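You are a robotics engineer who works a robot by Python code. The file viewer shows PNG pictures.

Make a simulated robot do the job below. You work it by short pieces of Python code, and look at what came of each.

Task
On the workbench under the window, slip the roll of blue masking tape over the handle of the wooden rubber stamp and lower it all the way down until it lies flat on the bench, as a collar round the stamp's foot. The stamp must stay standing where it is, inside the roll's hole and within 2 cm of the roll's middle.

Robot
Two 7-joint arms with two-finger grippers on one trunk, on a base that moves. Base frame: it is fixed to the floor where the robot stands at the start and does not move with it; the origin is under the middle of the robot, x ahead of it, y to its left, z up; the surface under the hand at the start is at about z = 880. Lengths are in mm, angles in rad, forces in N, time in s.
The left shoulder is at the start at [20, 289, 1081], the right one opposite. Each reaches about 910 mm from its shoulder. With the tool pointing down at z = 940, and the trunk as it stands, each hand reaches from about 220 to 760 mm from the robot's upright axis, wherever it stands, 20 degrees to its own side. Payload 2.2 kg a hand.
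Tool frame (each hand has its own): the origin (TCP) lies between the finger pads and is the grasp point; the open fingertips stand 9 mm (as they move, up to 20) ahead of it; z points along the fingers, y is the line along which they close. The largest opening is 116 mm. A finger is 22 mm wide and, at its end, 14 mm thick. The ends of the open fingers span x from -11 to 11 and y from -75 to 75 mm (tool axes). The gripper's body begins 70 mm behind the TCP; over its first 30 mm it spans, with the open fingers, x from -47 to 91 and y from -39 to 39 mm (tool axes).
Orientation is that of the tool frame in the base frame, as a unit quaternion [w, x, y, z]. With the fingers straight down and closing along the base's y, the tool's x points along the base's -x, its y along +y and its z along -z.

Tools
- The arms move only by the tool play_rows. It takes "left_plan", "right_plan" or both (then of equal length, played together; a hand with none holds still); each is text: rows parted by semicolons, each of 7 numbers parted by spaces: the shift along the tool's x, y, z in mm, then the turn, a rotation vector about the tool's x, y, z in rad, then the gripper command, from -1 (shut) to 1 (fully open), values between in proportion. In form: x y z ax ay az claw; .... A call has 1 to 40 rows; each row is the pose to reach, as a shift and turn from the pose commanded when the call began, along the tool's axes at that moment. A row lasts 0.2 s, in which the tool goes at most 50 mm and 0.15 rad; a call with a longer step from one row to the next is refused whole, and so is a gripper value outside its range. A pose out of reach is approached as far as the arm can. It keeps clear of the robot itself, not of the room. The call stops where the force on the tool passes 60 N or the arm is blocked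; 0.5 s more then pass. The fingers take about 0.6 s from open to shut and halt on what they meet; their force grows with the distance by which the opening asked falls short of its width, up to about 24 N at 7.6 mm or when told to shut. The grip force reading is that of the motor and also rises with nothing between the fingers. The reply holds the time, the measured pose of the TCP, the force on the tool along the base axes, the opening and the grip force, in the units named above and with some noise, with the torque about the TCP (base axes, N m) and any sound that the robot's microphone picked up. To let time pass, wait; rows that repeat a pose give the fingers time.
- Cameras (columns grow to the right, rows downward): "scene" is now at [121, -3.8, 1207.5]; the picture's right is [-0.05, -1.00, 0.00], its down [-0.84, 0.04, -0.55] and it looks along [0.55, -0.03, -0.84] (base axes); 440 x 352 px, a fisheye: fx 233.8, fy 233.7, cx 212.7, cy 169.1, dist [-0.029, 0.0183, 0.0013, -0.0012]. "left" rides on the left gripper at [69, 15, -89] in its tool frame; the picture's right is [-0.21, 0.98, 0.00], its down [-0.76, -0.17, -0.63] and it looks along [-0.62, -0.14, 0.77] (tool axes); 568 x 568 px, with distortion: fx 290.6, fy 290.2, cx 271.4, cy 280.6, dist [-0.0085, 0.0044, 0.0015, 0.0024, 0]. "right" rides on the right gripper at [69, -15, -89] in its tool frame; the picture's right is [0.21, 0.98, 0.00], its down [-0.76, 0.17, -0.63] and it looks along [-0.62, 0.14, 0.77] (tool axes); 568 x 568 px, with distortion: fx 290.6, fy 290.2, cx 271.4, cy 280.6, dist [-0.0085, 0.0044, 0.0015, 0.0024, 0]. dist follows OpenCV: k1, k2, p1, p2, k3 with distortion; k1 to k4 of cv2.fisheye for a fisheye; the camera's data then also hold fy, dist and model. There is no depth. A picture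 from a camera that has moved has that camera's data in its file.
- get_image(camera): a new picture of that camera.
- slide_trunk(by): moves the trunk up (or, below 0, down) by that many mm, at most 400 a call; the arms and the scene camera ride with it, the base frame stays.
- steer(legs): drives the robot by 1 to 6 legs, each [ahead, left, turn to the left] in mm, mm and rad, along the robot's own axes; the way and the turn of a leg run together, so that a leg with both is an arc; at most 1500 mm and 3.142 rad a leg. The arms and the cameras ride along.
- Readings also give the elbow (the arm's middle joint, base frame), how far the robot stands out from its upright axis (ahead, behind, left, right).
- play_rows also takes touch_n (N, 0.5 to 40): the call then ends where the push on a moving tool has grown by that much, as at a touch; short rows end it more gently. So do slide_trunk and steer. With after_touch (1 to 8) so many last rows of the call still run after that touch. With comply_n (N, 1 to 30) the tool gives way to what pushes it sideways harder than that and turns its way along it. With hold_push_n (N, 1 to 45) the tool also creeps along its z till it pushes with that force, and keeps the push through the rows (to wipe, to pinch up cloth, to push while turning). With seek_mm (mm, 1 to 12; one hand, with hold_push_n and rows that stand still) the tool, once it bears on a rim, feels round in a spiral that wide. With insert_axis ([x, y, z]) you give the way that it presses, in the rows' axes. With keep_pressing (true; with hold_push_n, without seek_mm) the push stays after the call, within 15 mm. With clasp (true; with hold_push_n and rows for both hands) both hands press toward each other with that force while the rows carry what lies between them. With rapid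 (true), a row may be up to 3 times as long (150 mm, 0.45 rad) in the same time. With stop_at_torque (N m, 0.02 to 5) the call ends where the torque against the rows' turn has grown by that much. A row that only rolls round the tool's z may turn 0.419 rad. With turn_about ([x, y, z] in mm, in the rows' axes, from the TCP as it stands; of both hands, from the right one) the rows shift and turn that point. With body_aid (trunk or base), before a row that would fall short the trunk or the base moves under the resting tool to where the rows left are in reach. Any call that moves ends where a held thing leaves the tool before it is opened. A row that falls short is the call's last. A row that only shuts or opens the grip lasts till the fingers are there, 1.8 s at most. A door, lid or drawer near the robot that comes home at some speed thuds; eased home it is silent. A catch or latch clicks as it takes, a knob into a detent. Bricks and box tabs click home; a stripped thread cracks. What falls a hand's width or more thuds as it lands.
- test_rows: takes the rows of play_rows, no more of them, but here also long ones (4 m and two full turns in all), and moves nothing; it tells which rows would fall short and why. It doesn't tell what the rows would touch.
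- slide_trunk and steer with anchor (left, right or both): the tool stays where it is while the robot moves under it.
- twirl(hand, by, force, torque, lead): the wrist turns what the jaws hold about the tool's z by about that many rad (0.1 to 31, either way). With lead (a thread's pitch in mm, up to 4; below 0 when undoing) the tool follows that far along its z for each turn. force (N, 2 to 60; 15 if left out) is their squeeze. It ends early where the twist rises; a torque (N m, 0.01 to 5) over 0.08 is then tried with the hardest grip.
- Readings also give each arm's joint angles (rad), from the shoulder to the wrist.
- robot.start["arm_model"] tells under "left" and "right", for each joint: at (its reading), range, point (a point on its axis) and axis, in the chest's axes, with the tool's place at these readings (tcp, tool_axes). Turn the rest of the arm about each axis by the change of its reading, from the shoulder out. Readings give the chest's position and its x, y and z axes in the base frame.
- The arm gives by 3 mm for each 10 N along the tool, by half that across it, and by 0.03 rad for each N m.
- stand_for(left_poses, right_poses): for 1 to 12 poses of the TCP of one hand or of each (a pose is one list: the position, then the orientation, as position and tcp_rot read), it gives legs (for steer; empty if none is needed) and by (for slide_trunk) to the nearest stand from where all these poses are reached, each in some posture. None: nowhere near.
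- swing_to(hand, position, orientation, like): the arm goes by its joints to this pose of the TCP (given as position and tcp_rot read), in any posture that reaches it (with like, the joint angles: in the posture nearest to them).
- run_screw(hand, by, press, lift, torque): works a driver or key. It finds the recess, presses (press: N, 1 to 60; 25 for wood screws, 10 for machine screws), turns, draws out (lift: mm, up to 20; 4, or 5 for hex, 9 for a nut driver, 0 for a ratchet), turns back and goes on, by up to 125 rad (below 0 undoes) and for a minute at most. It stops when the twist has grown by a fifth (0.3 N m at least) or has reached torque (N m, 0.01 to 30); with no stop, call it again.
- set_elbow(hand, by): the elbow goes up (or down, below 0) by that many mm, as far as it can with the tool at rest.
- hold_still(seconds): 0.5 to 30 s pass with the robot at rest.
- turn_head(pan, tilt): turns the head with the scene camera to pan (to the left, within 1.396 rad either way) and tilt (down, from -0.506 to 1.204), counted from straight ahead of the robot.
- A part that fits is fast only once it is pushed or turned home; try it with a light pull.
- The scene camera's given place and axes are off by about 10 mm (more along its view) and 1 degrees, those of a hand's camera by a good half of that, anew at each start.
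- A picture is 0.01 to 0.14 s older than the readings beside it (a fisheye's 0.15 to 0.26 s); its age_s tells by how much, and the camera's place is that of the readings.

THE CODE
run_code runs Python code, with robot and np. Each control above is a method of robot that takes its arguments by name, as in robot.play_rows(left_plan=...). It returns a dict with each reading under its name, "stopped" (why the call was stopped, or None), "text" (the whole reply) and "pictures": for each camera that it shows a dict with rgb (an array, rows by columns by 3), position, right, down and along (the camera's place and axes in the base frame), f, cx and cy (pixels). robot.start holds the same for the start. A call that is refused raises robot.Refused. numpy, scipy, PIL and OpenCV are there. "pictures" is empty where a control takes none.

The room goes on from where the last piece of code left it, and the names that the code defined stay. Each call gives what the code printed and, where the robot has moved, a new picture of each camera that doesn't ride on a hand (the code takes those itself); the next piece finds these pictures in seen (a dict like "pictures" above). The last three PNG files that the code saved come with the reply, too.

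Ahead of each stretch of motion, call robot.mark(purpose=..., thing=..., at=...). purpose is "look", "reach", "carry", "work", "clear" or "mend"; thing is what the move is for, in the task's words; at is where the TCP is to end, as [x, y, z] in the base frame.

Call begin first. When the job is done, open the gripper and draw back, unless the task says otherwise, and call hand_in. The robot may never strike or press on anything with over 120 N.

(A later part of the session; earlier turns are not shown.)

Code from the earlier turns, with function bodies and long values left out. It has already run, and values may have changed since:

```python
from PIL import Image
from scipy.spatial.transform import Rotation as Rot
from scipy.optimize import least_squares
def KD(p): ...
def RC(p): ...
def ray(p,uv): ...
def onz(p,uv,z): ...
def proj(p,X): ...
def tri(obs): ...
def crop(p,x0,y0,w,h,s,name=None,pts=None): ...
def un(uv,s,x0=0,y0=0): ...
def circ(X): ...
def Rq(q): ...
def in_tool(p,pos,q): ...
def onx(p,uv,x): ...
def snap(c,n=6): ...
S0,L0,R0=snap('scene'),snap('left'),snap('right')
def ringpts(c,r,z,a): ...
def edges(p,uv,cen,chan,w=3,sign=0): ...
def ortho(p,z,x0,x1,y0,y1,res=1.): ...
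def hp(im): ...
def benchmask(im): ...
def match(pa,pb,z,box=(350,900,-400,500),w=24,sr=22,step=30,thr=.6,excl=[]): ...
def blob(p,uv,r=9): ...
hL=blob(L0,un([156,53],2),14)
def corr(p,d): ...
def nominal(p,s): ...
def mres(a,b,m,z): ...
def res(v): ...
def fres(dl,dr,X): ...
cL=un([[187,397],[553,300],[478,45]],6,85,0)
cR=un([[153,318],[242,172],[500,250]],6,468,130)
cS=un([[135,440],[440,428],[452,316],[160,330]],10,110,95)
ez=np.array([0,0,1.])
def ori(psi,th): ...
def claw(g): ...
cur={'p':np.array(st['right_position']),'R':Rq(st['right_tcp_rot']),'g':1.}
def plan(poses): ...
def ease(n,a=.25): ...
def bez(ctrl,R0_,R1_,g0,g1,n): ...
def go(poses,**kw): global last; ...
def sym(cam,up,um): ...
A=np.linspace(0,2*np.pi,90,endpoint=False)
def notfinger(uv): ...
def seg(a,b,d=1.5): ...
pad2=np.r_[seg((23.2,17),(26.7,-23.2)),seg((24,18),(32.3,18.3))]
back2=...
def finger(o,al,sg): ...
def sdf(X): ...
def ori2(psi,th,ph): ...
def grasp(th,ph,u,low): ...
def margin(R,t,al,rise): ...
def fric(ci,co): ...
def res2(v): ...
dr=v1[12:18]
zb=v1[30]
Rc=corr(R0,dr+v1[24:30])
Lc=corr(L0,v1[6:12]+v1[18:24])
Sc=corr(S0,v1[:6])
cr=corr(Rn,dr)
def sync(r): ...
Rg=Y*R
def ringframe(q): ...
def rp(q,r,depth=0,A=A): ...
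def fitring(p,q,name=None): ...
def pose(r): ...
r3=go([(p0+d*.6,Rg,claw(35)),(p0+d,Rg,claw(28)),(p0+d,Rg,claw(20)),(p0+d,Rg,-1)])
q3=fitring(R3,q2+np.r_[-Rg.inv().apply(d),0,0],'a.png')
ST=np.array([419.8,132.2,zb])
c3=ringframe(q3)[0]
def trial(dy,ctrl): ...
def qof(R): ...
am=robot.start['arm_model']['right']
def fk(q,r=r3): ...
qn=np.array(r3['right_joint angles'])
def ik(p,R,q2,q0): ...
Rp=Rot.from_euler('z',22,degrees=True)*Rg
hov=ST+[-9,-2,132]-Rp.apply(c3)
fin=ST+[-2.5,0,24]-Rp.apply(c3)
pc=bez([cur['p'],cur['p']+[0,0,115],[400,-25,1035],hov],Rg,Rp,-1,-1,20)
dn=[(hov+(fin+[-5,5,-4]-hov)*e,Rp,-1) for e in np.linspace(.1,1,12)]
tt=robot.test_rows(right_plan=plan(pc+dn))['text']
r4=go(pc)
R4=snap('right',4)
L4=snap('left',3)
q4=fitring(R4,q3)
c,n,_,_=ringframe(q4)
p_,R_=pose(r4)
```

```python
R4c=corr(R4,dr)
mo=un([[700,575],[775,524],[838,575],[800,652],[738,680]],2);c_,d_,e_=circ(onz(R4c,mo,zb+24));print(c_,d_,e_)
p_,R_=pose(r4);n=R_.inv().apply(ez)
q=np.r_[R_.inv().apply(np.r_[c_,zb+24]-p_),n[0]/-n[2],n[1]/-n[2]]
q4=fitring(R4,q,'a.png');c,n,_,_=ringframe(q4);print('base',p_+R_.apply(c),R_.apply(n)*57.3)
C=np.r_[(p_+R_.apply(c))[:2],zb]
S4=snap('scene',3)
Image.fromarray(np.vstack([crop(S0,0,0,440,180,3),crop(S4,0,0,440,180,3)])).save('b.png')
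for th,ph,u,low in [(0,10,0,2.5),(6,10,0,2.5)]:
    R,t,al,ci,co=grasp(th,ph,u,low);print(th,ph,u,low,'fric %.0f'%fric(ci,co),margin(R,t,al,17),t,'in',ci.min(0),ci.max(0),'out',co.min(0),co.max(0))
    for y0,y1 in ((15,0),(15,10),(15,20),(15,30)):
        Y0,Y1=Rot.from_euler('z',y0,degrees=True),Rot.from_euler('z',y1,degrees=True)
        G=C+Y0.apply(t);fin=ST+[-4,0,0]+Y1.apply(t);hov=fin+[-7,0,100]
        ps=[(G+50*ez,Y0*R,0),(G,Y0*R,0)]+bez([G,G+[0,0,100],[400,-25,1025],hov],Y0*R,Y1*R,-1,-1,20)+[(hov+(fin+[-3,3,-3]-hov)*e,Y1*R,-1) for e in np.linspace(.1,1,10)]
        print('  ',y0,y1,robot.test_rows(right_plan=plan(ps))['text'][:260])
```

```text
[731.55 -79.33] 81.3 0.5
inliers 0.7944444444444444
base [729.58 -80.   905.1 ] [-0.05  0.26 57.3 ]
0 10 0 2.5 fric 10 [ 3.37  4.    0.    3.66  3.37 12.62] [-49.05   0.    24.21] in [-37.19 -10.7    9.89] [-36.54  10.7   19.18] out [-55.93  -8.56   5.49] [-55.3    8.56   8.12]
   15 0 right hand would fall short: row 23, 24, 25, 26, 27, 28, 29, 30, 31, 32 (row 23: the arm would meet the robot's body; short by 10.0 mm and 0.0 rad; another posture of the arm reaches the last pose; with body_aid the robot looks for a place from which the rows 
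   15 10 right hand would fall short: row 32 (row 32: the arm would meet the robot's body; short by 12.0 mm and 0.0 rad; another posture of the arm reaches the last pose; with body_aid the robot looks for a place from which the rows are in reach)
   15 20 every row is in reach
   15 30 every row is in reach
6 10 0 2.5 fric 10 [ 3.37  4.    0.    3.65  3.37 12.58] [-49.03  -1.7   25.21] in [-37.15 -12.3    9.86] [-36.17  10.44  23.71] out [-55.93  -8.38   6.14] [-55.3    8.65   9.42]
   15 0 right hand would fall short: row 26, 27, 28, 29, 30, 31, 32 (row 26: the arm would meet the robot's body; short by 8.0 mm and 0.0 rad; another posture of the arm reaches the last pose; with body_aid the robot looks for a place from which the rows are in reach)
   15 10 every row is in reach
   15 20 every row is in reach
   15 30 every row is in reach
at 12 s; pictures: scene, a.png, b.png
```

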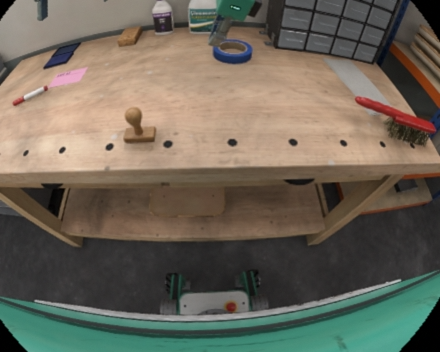

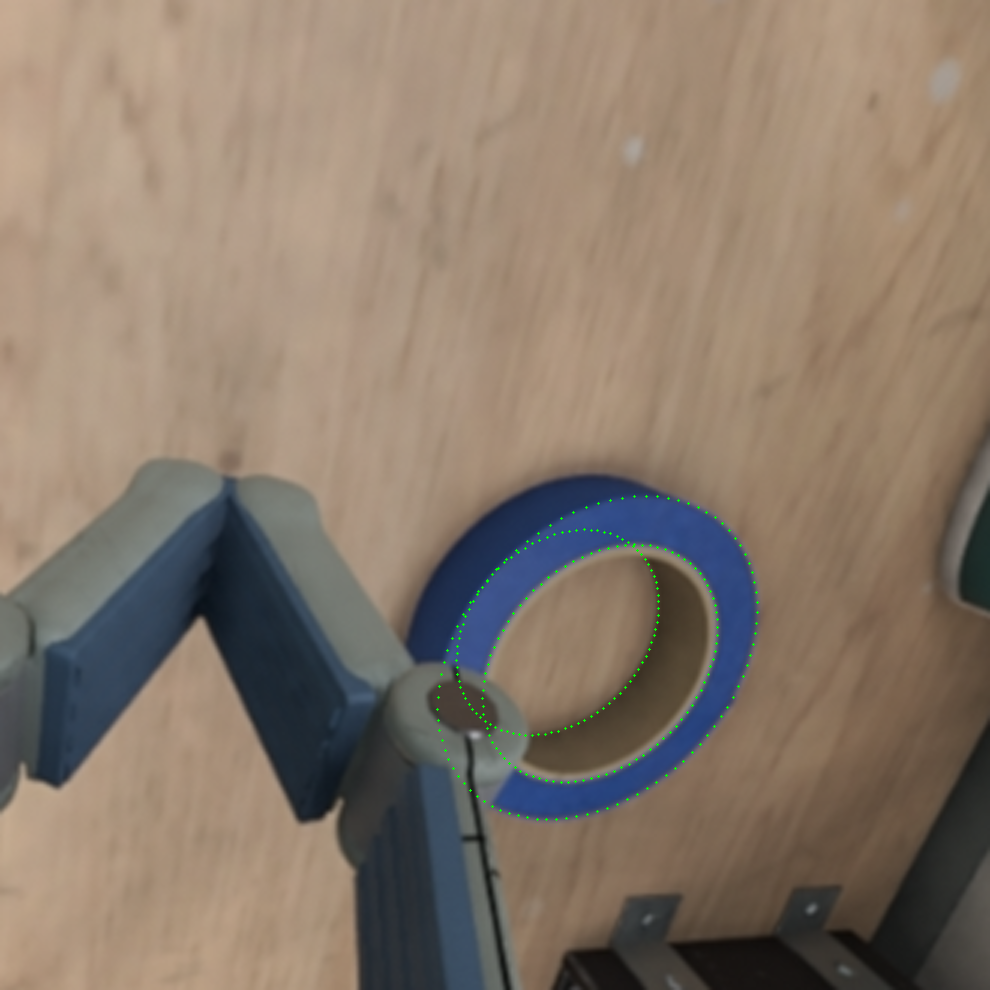

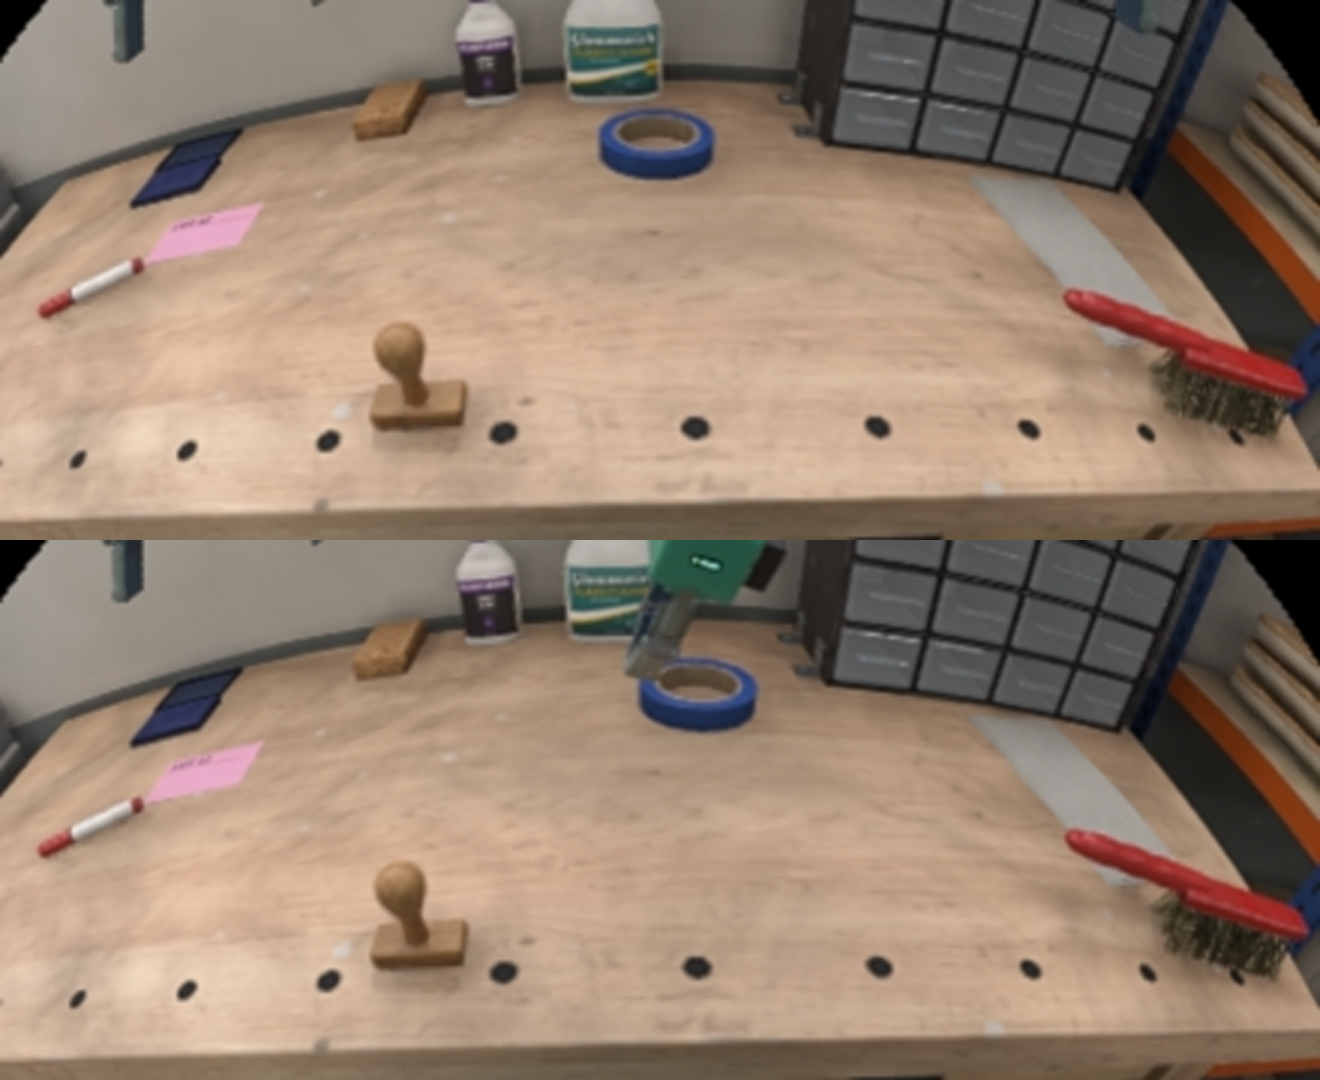

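```python
C=np.array([731,-80.3,zb])
R,t,al,ci,co=grasp(0,9,0,2.5)
Y=Rot.from_euler('z',15,degrees=True);Rg=Y*R;tg=Y.apply(t);G=C+tg;print(G)
sync(r4);cur['g']=-1
pa=bez([cur['p'],G+[-20,10,90],G+[0,0,70],G+[0,0,1.5]],cur['R'],Rg,-1,claw(42),15)
rv=(cur['R'].inv()*Rg).as_rotvec()
pa=[(p,cur['R']*Rot.from_rotvec(rv*min(1,e/.8)),-1+(claw(42)+1)*min(1,(k+1)/4)) for k,((p,_,g),e) in enumerate(zip(pa,ease(15)))]
tt=robot.test_rows(right_plan=plan(pa))['text'];print(tt)
assert 'every row' in tt
robot.mark(purpose='mend',thing='roll of blue masking tape',at=[float(x) for x in G])
r5=go(pa)
R5=snap('right',3)
def guess(r,Ctop):
    p_,R_=pose(r);n=R_.inv().apply(ez);return np.r_[R_.inv().apply(Ctop-p_),n[0]/-n[2],n[1]/-n[2]]
def show(q,r):
    c,n,_,_=ringframe(q);p_,R_=pose(r);print('tool',c,n*57.3,'base',p_+R_.apply(c),R_.apply(n)*57.3);return p_+R_.apply(c)
q5=fitring(R5,guess(r5,C+24*ez),'a.png');c5=show(q5,r5);p_,R_=pose(r5)
print('to go',c5-24*ez+tg-p_,'lowest finger over bench',(p_+R_.apply(finger(np.r_[pad2,back2],.04,-1)))[:,2].min()-c5[2]+24)
```

```text
[683.89 -92.92 903.44]
every row is in reach
time_s: 15.2
left_position: [522.4, 230.4, 1136.6]
left_tcp_rot: [-0.001, 0.0, 1.0, 0.001]
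left_ft_force: [-0.4, 0.8, -0.5]
left_ft_torque: [0.03, -0.02, 0.02]
left_finger_gap: 114.4
left_finger_force: 0.1
left_joint angles: [2.756, -0.049, 0.105, 1.442, 0.005, -1.309, 0.113]
left_elbow: [184.9, 267.7, 1405.4]
right_position: [685.1, -92.0, 904.2]
right_tcp_rot: [0.047, 0.607, 0.791, 0.061]
right_ft_force: [0.3, 0.3, -0.7]
right_ft_torque: [-0.01, 0.03, -0.02]
right_finger_gap: 40.9
right_finger_force: 0.0
right_joint angles: [2.08, -0.274, 0.099, 0.915, 0.049, -0.984, 1.576]
right_elbow: [335.6, -185.9, 1222.0]
right joints allow a turn about the tool's z of: [1.222, -4.887]
trunk travel left (down, up): [-224.0, 266.0]
robot x, y, heading: [-1.3, 5.2, 0.001]
stands out: [726.0, 274.0, 350.0, 358.0]
chest position: [6.1, 0.7, 1080.1]
chest axes: [[1.0, 0.0, -0.0047], [0.0, 1.0, -0.0008], [0.0047, 0.0008, 1.0]]
head pan, tilt: [-0.049, 0.99]
err [ 1.21  0.92 -0.74] [-1.05  2.74 -0.09]
inliers 0.8388888888888889
tool [-0.79 46.55  8.57] [ -0.16   8.89 -56.61] base [731.01 -80.53 902.88] [ 0.13 -0.11 57.3 ]
to go [-1.2  -1.15 -1.37] lowest finger over bench 2.4788467066630346
at 15 s; pictures: scene, a.png
```

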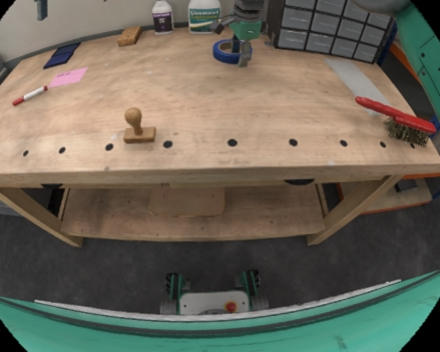

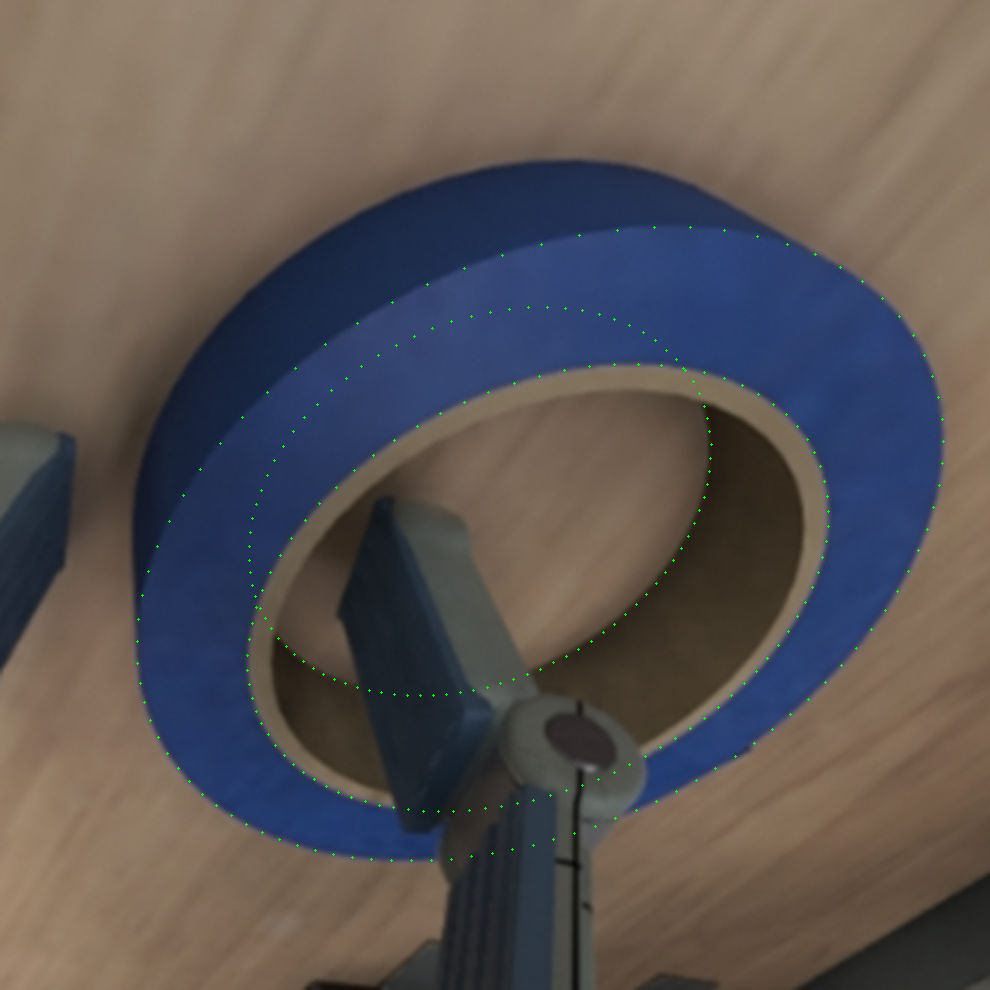

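```python
d=np.array([-1,-.9,-.7]);p0=cur['p'].copy()
r6=go([(p0+d*.5,Rg,claw(34)),(p0+d,Rg,claw(26)),(p0+d,Rg,claw(18)),(p0+d,Rg,-1)])
R6=snap('right',2);q6=fitring(R6,q5+np.r_[-Rg.inv().apply(d),0,0]);show(q6,r6)
robot.mark(purpose='carry',thing='roll of blue masking tape',at=[370.,116.,904.])
p0=cur['p'].copy()
r7=go([(p0+np.array([-3*e,0,20])*e,Rg,-1) for e in ease(5,.4)])
R7=snap('right',1);q7=fitring(R7,q6,'a.png');show(q7,r7)
R7b=snap('right',3);q7b=fitring(R7b,q7);show(q7b,r7);
```

```text
time_s: 16.8
left_position: [522.2, 230.7, 1139.4]
left_tcp_rot: [-0.001, 0.0, 1.0, 0.001]
left_ft_force: [0.5, -0.1, -0.2]
left_mean force: [-0.3, 0.44, -0.04]
left_ft_torque: [0.0, 0.0, -0.02]
left_finger_gap: 114.4
left_finger_force: 0.1
left_joint angles: [2.756, -0.049, 0.105, 1.442, 0.005, -1.309, 0.113]
left_elbow: [184.9, 267.7, 1405.4]
right_position: [683.3, -93.9, 903.1]
right_tcp_rot: [0.05, 0.607, 0.791, 0.062]
right_ft_force: [0.3, 0.0, 0.2]
right_mean force: [-0.02, -0.19, 0.65]
right_ft_torque: [0.0, 0.02, -0.05]
right_finger_gap: 18.8
right_finger_force: 23.6
right_joint angles: [2.082, -0.274, 0.098, 0.925, 0.047, -0.976, 1.576]
right_elbow: [342.2, -186.8, 1227.3]
right joints allow a turn about the tool's z of: [1.222, -5.061]
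trunk travel left (down, up): [-224.0, 266.0]
robot x, y, heading: [-1.3, 5.2, 0.001]
stands out: [719.0, 274.0, 349.0, 358.0]
chest position: [5.9, 0.6, 1080.1]
chest axes: [[1.0, 0.0, -0.0045], [0.0, 1.0, -0.0008], [0.0045, 0.0008, 1.0]]
head pan, tilt: [-0.049, 0.99]
err [ 0.41 -0.08 -1.14] [-3.1  -3.22 -0.37]
inliers 0.8722222222222222
tool [-1.33 48.45  7.13] [ -0.27   8.81 -56.62] base [730.95 -82.53 903.75] [-0.27 -0.13 57.3 ]
time_s: 18.0
left_position: [522.3, 230.8, 1139.4]
left_tcp_rot: [-0.001, 0.0, 1.0, 0.001]
left_ft_force: [-0.3, -0.5, -0.5]
left_ft_torque: [0.0, -0.02, 0.02]
left_finger_gap: 114.4
left_finger_force: 0.0
left_joint angles: [2.756, -0.049, 0.105, 1.442, 0.005, -1.309, 0.113]
left_elbow: [184.9, 267.7, 1405.4]
right_position: [680.7, -93.9, 923.2]
right_tcp_rot: [0.046, 0.607, 0.791, 0.063]
right_ft_force: [0.2, 0.2, -1.1]
right_ft_torque: [-0.03, 0.05, 0.0]
right_finger_gap: 18.8
right_finger_force: 23.3
right_joint angles: [2.121, -0.267, 0.106, 0.941, 0.056, -1.0, 1.571]
right_elbow: [336.0, -189.0, 1235.8]
right joints allow a turn about the tool's z of: [1.047, -5.061]
trunk travel left (down, up): [-224.0, 266.0]
robot x, y, heading: [-1.3, 5.2, 0.001]
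stands out: [716.0, 274.0, 349.0, 358.0]
chest position: [6.1, 0.6, 1080.1]
chest axes: [[1.0, 0.0, -0.0047], [0.0, 1.0, -0.0008], [0.0047, 0.0008, 1.0]]
head pan, tilt: [-0.049, 0.99]
err [ 0.81 -0.08 -1.04] [3.33 1.9  0.22]
inliers 0.85
tool [-1.34 48.45  7.15] [ -0.32   8.8  -56.62] base [728.35 -82.51 923.66] [ 0.03 -0.54 57.3 ]
inliers 0.8555555555555555
tool [-1.32 48.46  7.15] [ -0.26   8.8  -56.62] base [728.36 -82.49 923.66] [ 0.02 -0.48 57.3 ]
at 18 s; pictures: scene, a.png
```

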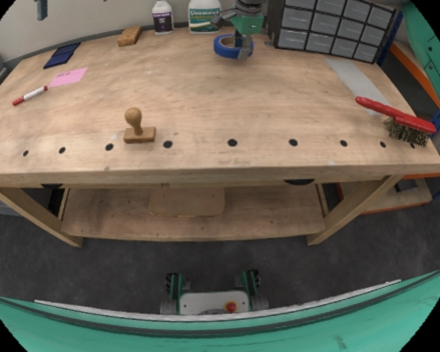

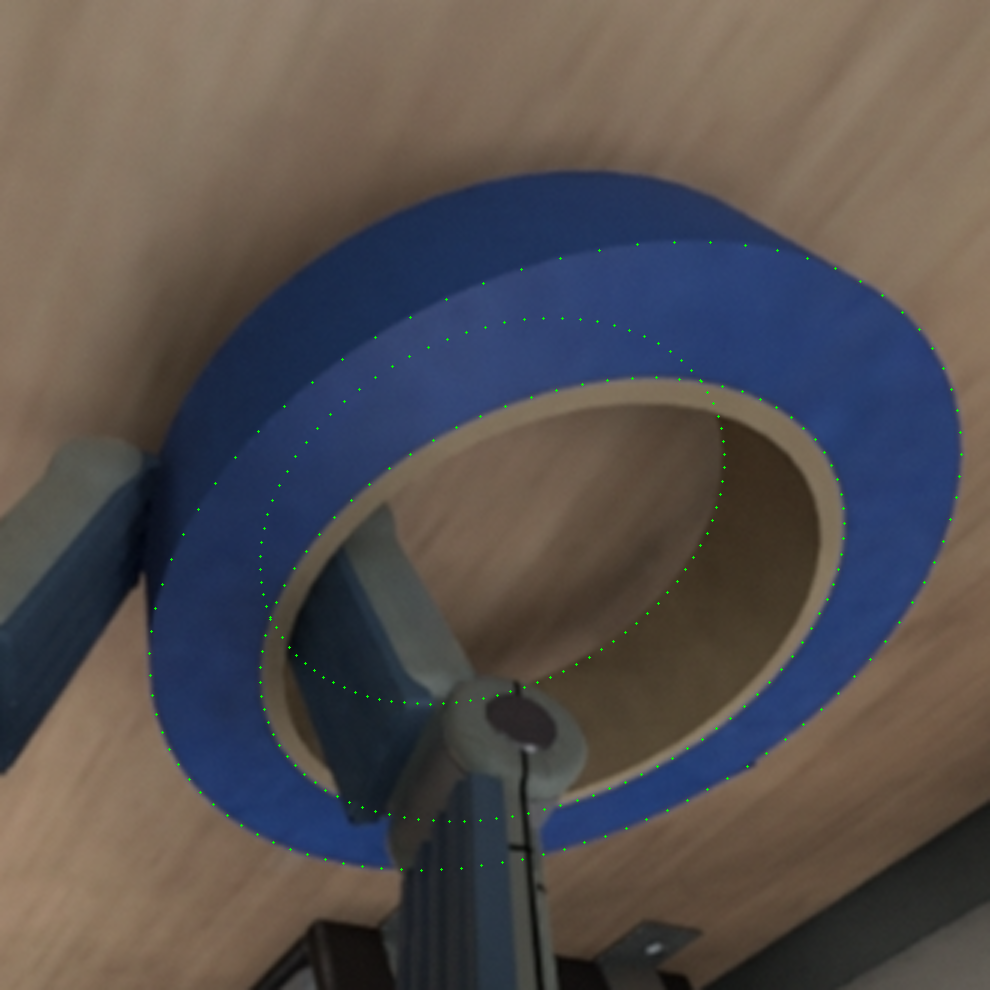

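```python
c7=ringframe(q7b)[0]
Rp=Rot.from_euler('z',5,degrees=True)*Rg
hov=ST+[-10,-3,124]-Rp.apply(c7);fin=ST+[-4,0,24]-Rp.apply(c7);print(hov,fin)
pc=bez([cur['p'],[540,-70,935],[430,-30,1020],hov],Rg,Rp,-1,-1,25)
for p,R,g in pc[-14:]:
    c=p+R.apply(c7);dist=np.linalg.norm((c-ST)[:2]);hb=c[2]-24-zb
    assert dist>95 or hb>90,(dist,hb)
dn=[(hov+(fin+[-3,3,-3]-hov)*e,Rp,-1) for e in np.linspace(.1,1,12)]
tt=robot.test_rows(right_plan=plan(pc+dn))['text'];print(tt)
assert 'every row' in tt
robot.mark(purpose='carry',thing='roll of blue masking tape',at=[float(x) for x in fin])
r8=go(pc)
R8=snap('right',4);L8=snap('left',3);q8=fitring(R8,q7b);show(q8,r8)
crop(R8,0,0,568,568,2,'a.png');crop(L8,0,0,280,200,4,'b.png');
```

```text
[ 363.32  113.69 1002.97] [369.32 116.69 902.97]
every row is in reach
time_s: 23.5
left_position: [522.4, 231.0, 1139.3]
left_tcp_rot: [-0.001, 0.0, 1.0, 0.001]
left_ft_force: [0.6, 0.3, -0.2]
left_ft_torque: [0.03, 0.0, -0.01]
left_finger_gap: 114.4
left_finger_force: 0.0
left_joint angles: [2.751, -0.051, 0.105, 1.435, 0.005, -1.312, 0.115]
left_elbow: [189.3, 266.7, 1407.7]
right_position: [363.3, 112.6, 1002.4]
right_tcp_rot: [0.044, 0.571, 0.818, 0.064]
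right_ft_force: [-0.4, -0.3, -1.3]
right_ft_torque: [-0.03, 0.08, -0.01]
right_finger_gap: 18.8
right_finger_force: 23.1
right_joint angles: [2.632, -0.265, 0.976, 1.684, -0.485, -0.874, 2.475]
right_elbow: [201.5, -168.1, 1372.8]
right joints allow a turn about the tool's z of: [0.349, -5.934]
trunk travel left (down, up): [-224.0, 266.0]
robot x, y, heading: [-1.3, 5.2, 0.001]
stands out: [569.0, 274.0, 350.0, 357.0]
chest position: [4.4, 0.8, 1079.4]
chest axes: [[1.0, 0.0, -0.0036], [0.0, 1.0, -0.0016], [0.0036, 0.0016, 1.0]]
head pan, tilt: [-0.049, 0.99]
err [-0.02 -1.09 -0.57] [0.46 1.96 2.99]
inliers 0.8611111111111112
tool [-1.35 48.49  7.21] [ -0.28   8.81 -56.62] base [ 409.78  128.24 1002.78] [ 0.06 -0.34 57.3 ]
at 23 s; pictures: scene, a.png, b.png
```

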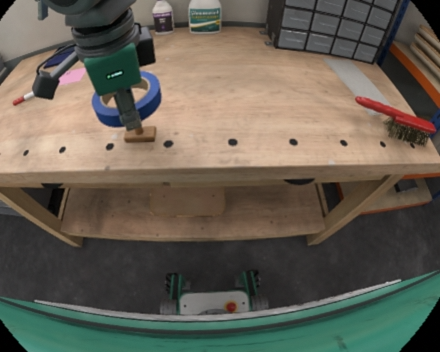

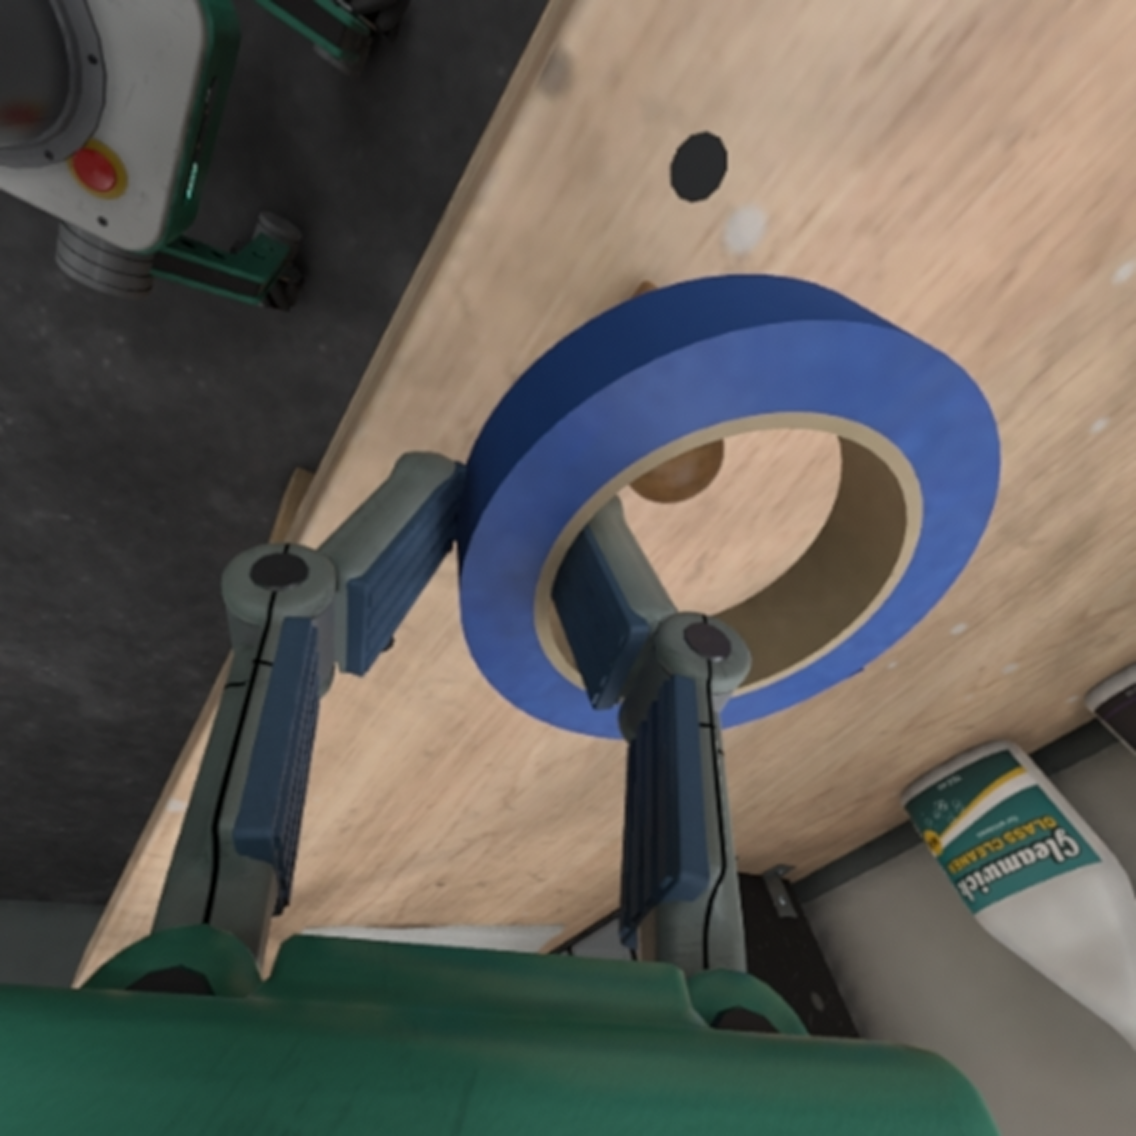

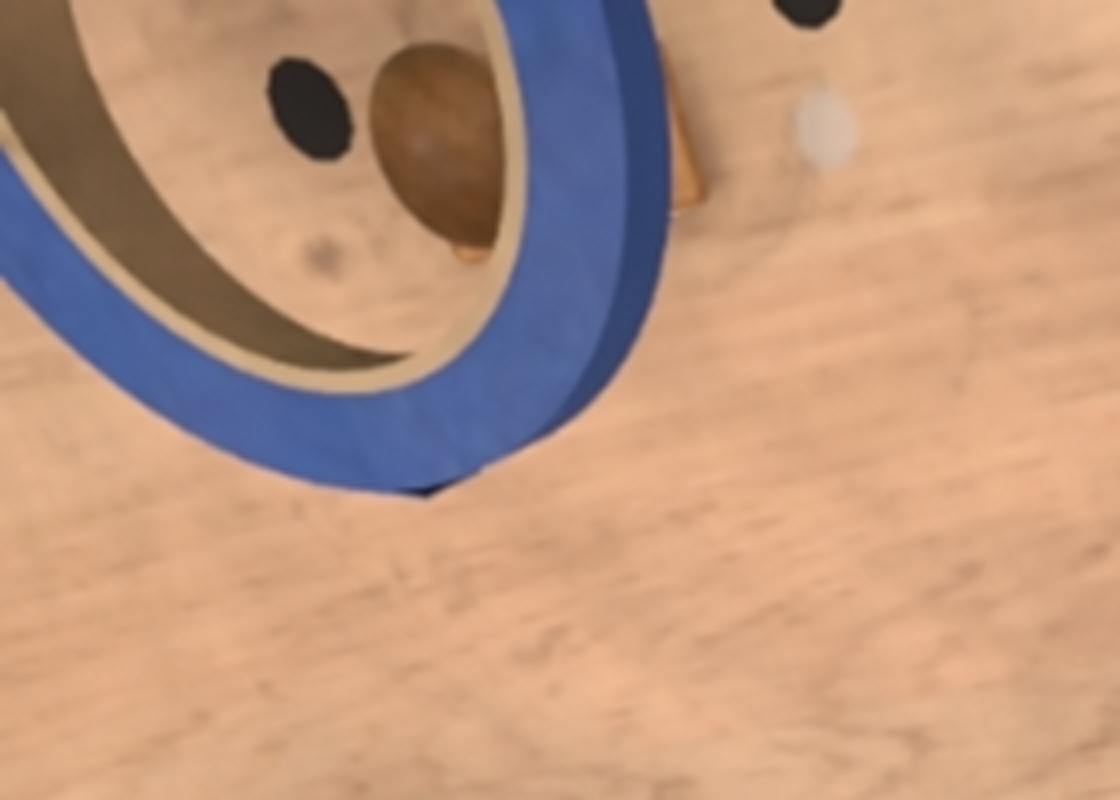

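```python
def rcam(p,r):
    p_,R_=pose(r);q=dict(p);q['position']=p_+R_.apply(cr['position'])
    for k in ('right','down','along'):q[k]=R_.apply(cr[k])
    return q
def lcam(p):
    q=dict(Lc);q['rgb']=p['rgb'];q['f32']=p['f32'];return q
R8c=rcam(R8,r8);L8c=lcam(L8)
print('L hole shift px',blob(L8,hL,14)-hL)
print('spot',onz(R8c,un([745,229],2),zb),onz(L8c,un([826,128],4),zb))
print('hole',onz(R8c,blob(R8,un([699,166],2),22),zb),onz(Sc,blob(S0,un([328,440],3),7),zb))
K=np.array([419.8,132.2,940.2])
def sphere(cam,K,r):
    d=K-cam['position'];D=np.linalg.norm(d);d/=D;a=np.cross(d,[1,0,0]);a/=np.linalg.norm(a);b=np.cross(d,a)
    return proj(cam,K+r/np.sqrt(1-(r/D)**2)*(np.outer(np.cos(A),a)+np.outer(np.sin(A),b)))
FT=np.array([tri([(Lc,cL[0]),(Rc,cR[0]),(Sc,cS[2])])[0],tri([(Lc,cL[1]),(Sc,cS[3])])[0],tri([(Lc,cL[2]),(Rc,cR[2]),(Sc,cS[0])])[0],tri([(Rc,cR[1]),(Sc,cS[1])])[0]]);print(FT,FT.mean(0))
FO=np.concatenate([np.linspace(FT[k],FT[(k+1)%4],15) for k in range(4)])
crop(R8c,260,100,180,180,6,'a.png',np.r_[sphere(R8c,K,15.7),proj(R8c,FO)])
def lring(cam,c):
    out=[];a=np.radians(np.linspace(-60,95,40));ch=cam['f32'][...,0]-.5*cam['f32'][...,2]
    uv=proj(cam,ringpts(c,41.1,c[2],a));uv=uv[(uv>6).all(1)]
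    e=edges(cam,uv,proj(cam,c),ch,w=6,sign=-1);X=onz(cam,e,c[2])[:,:2]
    s=least_squares(lambda m:np.linalg.norm(X-m,axis=1)-41.1,c[:2],loss='cauchy',f_scale=.3);print('left cam ring',s.x,np.abs(s.fun).mean().round(2));return e
c8=show(q8,r8);e=lring(L8c,c8)
crop(L8c,0,0,220,150,5,'b.png',np.r_[e,proj(L8c,ringpts(c8,55.8,c8[2],A)),proj(L8c,FO)]);
print('knuckle',sym(cr,un([707,640],2),un([279,570],2)))
```

```text
L hole shift px [-0.7   0.33]
spot [426.32 189.96 879.49] [428.45 191.18 879.49]
hole [400.37 194.19 879.49] [402.47 196.16 879.49]
[[433.8  102.15 895.16]
 [435.83 162.55 894.33]
 [406.79 162.91 893.91]
 [404.38 100.4  895.17]] [420.2  132.   894.64]
tool [-1.35 48.49  7.21] [ -0.28   8.81 -56.62] base [ 409.78  128.24 1002.78] [ 0.06 -0.34 57.3 ]
left cam ring [410.7  128.75] 0.03
knuckle (array([ 11.34,  32.01, -22.08]), array([ 0.01, -0.07]))
at 23 s; pictures: a.png, b.png
```

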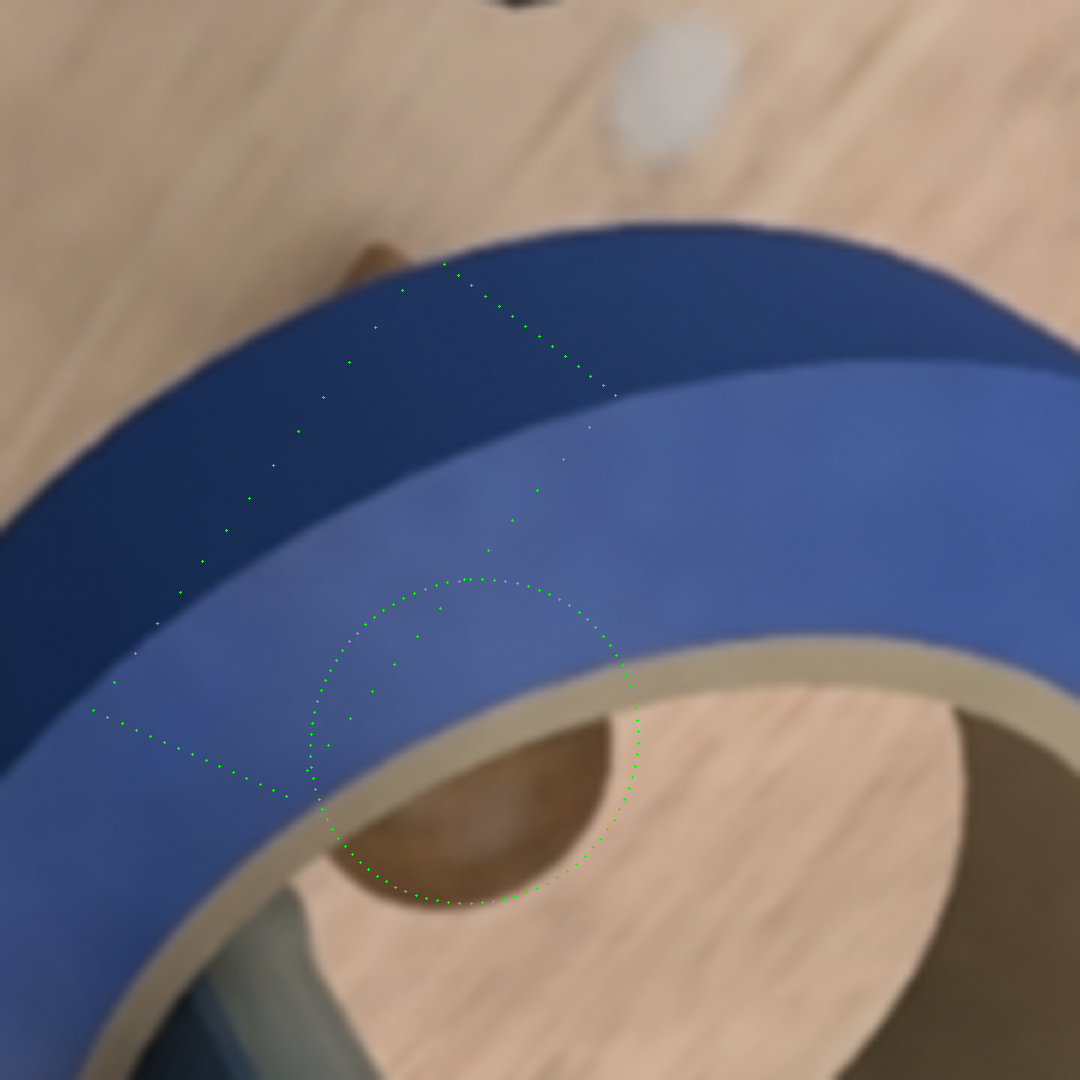

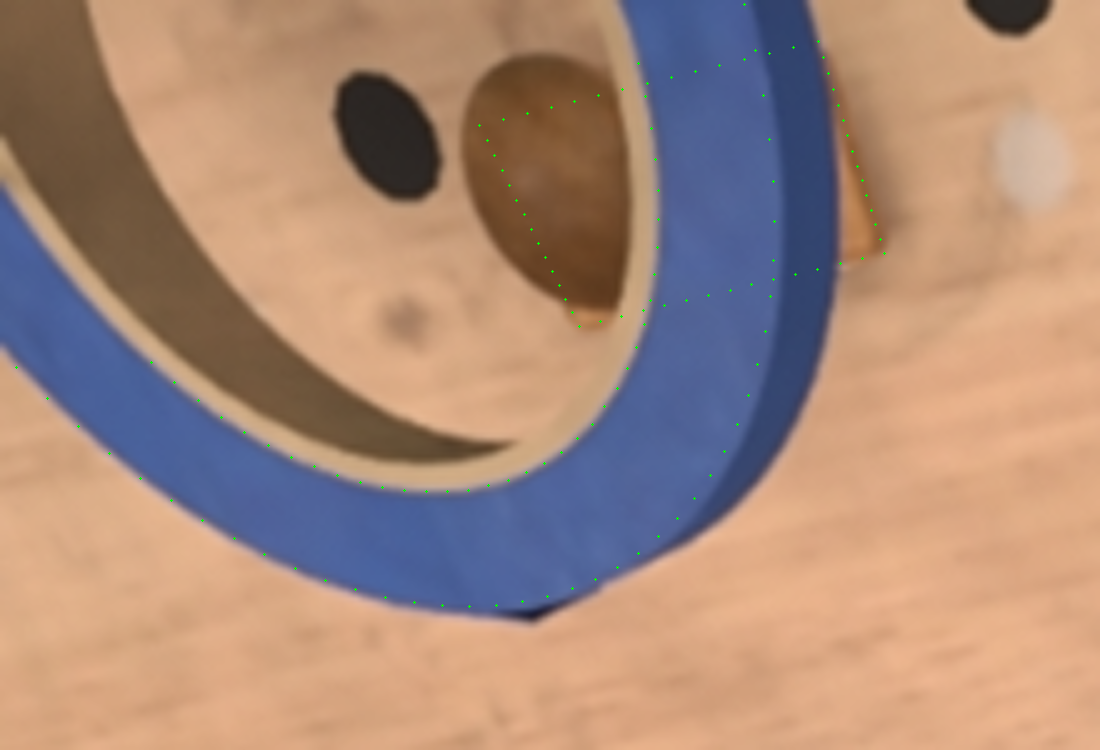

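```python
SR=np.array([418.3,131.0,zb])
c,n,_,_=ringframe(q8);cb=c-24*n
ax=Rp.apply([1,0,0])
def lean(deg): return Rot.from_rotvec(-np.radians(deg)*ax)*Rp
def at(off,h,deg,g=-1):
    R=lean(deg);return (SR+[-off[0],-off[1],h]-R.apply(cb),R,g)
b0=cur['p']+Rp.apply(cb)-SR;print(b0)
pd=[]
for e in ease(11,.3):
    w=np.clip((e-.45)/.55,0,1)**1.5
    pd.append(at(-b0[:2]*(1-w)+np.array([3.8,.3])*w,b0[2]+(24-b0[2])*e,4*e))
tt=robot.test_rows(right_plan=plan(pd+[at([3.8,.3],10,4),at([3.8,.3],-1,0),at([3.8,.3],15,8),at([10,3],50,8)]))['text'];print(tt)
assert 'every row' in tt
r9=go(pd)
R9=snap('right',3);L9=snap('left',3);q9=fitring(R9,q8);c9=show(q9,r9)
R9c=rcam(R9,r9);L9c=lcam(L9);print('L hole shift px',blob(L9,un([322,257],4),8)-blob(L0,un([322,257],4),8))
p_,R_=pose(r9);print('bottom centre rel stamp',p_+R_.apply(cb)-SR)
sh=SR-np.r_[FT.mean(0)[:2],zb]
crop(R9c,220,110,300,300,4,'a.png',np.r_[sphere(R9c,K+sh,15.7),proj(R9c,FO+sh)])
crop(L9c,50,0,170,120,6,'b.png',np.r_[proj(L9c,p_+R_.apply(rp(q9,41.1))-sh),proj(L9c,FO)]);
```

```text
[-8.43 -1.68 99.95]
every row is in reach
time_s: 26.5
left_position: [522.4, 231.0, 1139.4]
left_tcp_rot: [-0.001, 0.0, 1.0, 0.001]
left_ft_force: [-0.7, -0.6, 0.2]
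left_ft_torque: [0.01, -0.04, -0.06]
left_finger_gap: 114.4
left_finger_force: 0.0
left_joint angles: [2.752, -0.051, 0.105, 1.436, 0.005, -1.309, 0.115]
left_elbow: [189.3, 266.7, 1407.7]
right_position: [365.5, 114.7, 923.3]
right_tcp_rot: [0.063, 0.569, 0.815, 0.091]
right_ft_force: [-0.2, -0.3, -0.8]
right_ft_torque: [0.03, 0.06, 0.01]
right_finger_gap: 18.8
right_finger_force: 22.8
right_joint angles: [2.416, -0.265, 1.016, 1.777, -0.939, -0.771, 2.841]
right_elbow: [258.1, -169.9, 1328.7]
right joints allow a turn about the tool's z of: [0.0, -5.934]
trunk travel left (down, up): [-224.0, 266.0]
robot x, y, heading: [-1.3, 5.2, 0.001]
stands out: [569.0, 274.0, 350.0, 357.0]
chest position: [3.5, 1.2, 1080.7]
chest axes: [[1.0, 0.0, -0.0037], [0.0, 1.0, -0.0017], [0.0037, 0.0017, 1.0]]
head pan, tilt: [-0.049, 0.99]
err [-1.02  0.15 -0.24] [-0.94  5.09  2.85]
inliers 0.7666666666666667
tool [-1.34 48.45  7.21] [ -0.35   8.83 -56.61] base [411.82 130.28 926.92] [-3.47 -1.7  57.17]
L hole shift px [-2.51  1.11]
bottom centre rel stamp [-4.97 -0.03 23.5 ]
at 27 s; pictures: scene, a.png, b.png
```

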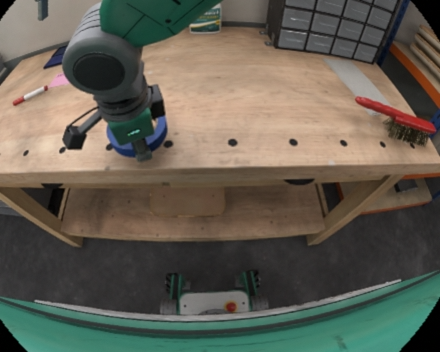

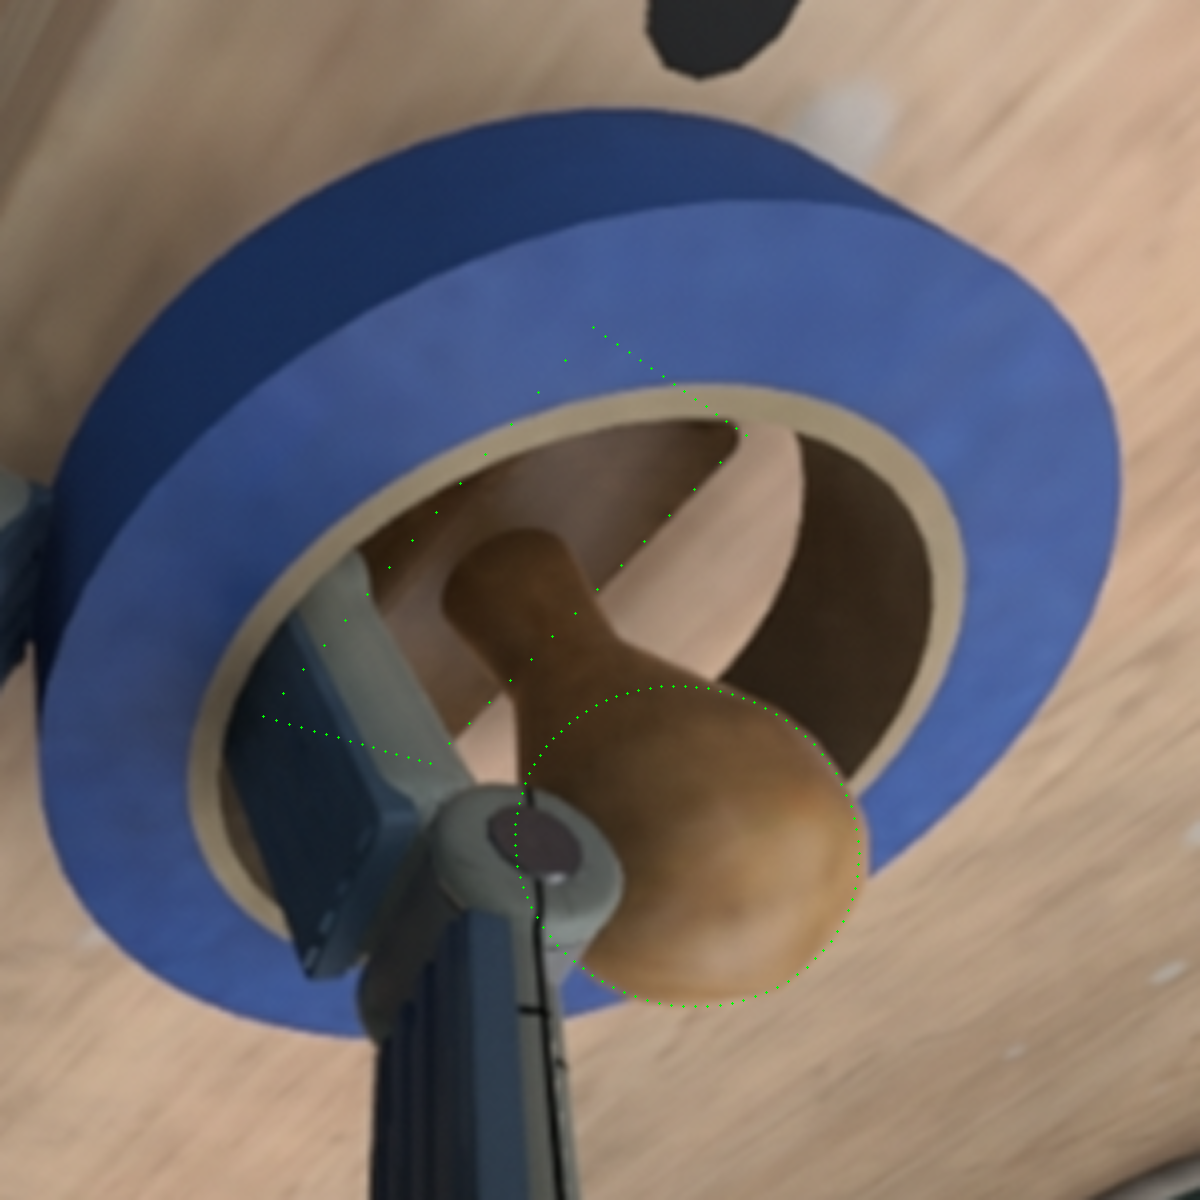

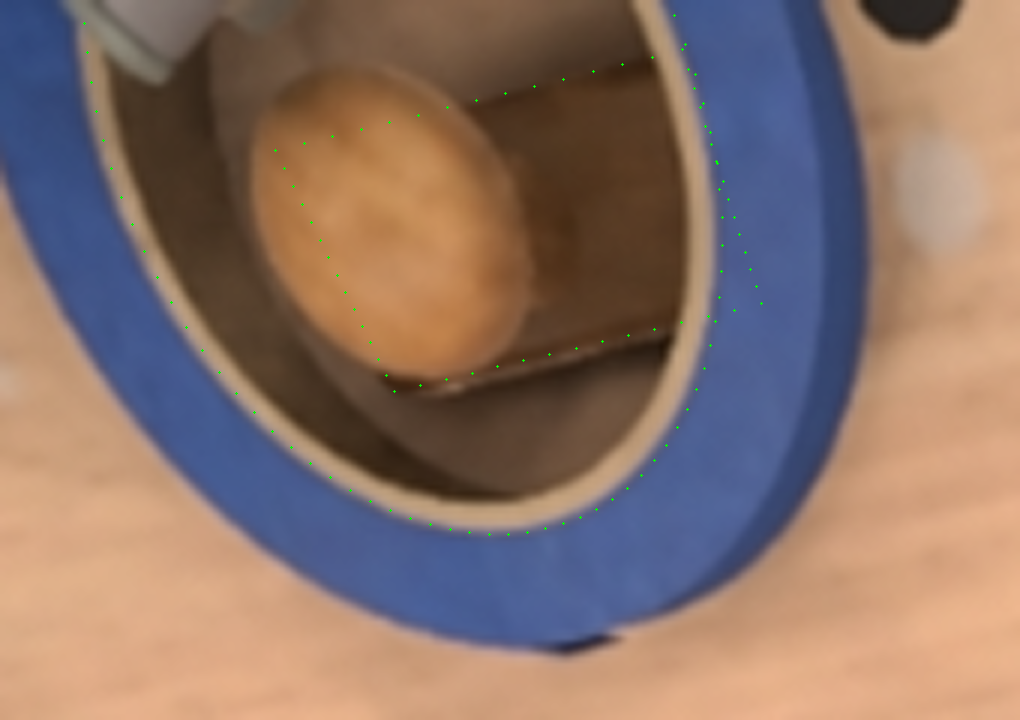

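```python
pe=[at(o,h,l) for o,h,l in [([2.6,.1],21,4),([1.9,0],17.5,4),([1.9,0],13.5,4),([1.9,0],9.5,4),([2.2,0],6,3.2),([2.6,.1],3.5,2),([2.9,.1],1.8,.8),([3,.1],.5,0),([3,.1],-.7,0),([3,.1],-1.9,0),([3,.1],-3,0)]]
r10=go(pe,touch_n=3)
R10=snap('right',3);L10=snap('left',3);q10=fitring(R10,q9);c10=show(q10,r10)
R10c=rcam(R10,r10);L10c=lcam(L10)
p_,R_=pose(r10);print('bottom centre rel stamp',p_+R_.apply(cb)-SR)
crop(R10c,220,110,320,320,4,'a.png',np.r_[sphere(R10c,K+sh,15.7),proj(R10c,FO+sh)])
crop(L10c,50,0,170,120,6,'b.png',np.r_[proj(L10c,p_+R_.apply(rp(q10,41.1))-sh),proj(L10c,FO)]);
```

```text
time_s: 29.2
left_position: [522.4, 231.0, 1139.1]
left_tcp_rot: [-0.001, 0.0, 1.0, 0.001]
left_ft_force: [-0.3, -0.5, 0.3]
left_ft_torque: [-0.02, -0.01, -0.02]
left_finger_gap: 114.4
left_finger_force: 0.0
left_joint angles: [2.752, -0.051, 0.105, 1.436, 0.005, -1.311, 0.115]
left_elbow: [189.3, 266.7, 1407.7]
right_position: [368.9, 117.2, 903.7]
right_tcp_rot: [0.043, 0.572, 0.817, 0.063]
right_ft_force: [0.9, -0.3, -0.5]
right_ft_torque: [-0.04, 0.05, 0.02]
right_finger_gap: 18.8
right_finger_force: 23.2
right_joint angles: [2.325, -0.264, 1.018, 1.724, -0.935, -0.829, 2.803]
right_elbow: [282.7, -169.4, 1302.9]
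right joints allow a turn about the tool's z of: [0.0, -5.934]
trunk travel left (down, up): [-224.0, 266.0]
robot x, y, heading: [-1.3, 5.2, 0.001]
stands out: [569.0, 274.0, 350.0, 357.0]
chest position: [3.6, 1.1, 1080.3]
chest axes: [[1.0, 0.0, -0.0038], [0.0, 1.0, -0.0016], [0.0038, 0.0016, 1.0]]
head pan, tilt: [-0.049, 0.99]
stopped in row 11 (right hand): the force on the tool changed by as much as was asked; the commanded pose now lies on the row's line, as far along as the tool got
err [0.15 1.93 3.68] [0.18 4.78 0.26]
inliers 0.7611111111111111
tool [-1.34 48.45  7.18] [ -0.28   8.79 -56.62] base [415.38 132.71 903.97] [ 0.21 -0.33 57.3 ]
bottom centre rel stamp [-2.97  1.85  0.46]
at 29 s; pictures: scene, a.png, b.png
```

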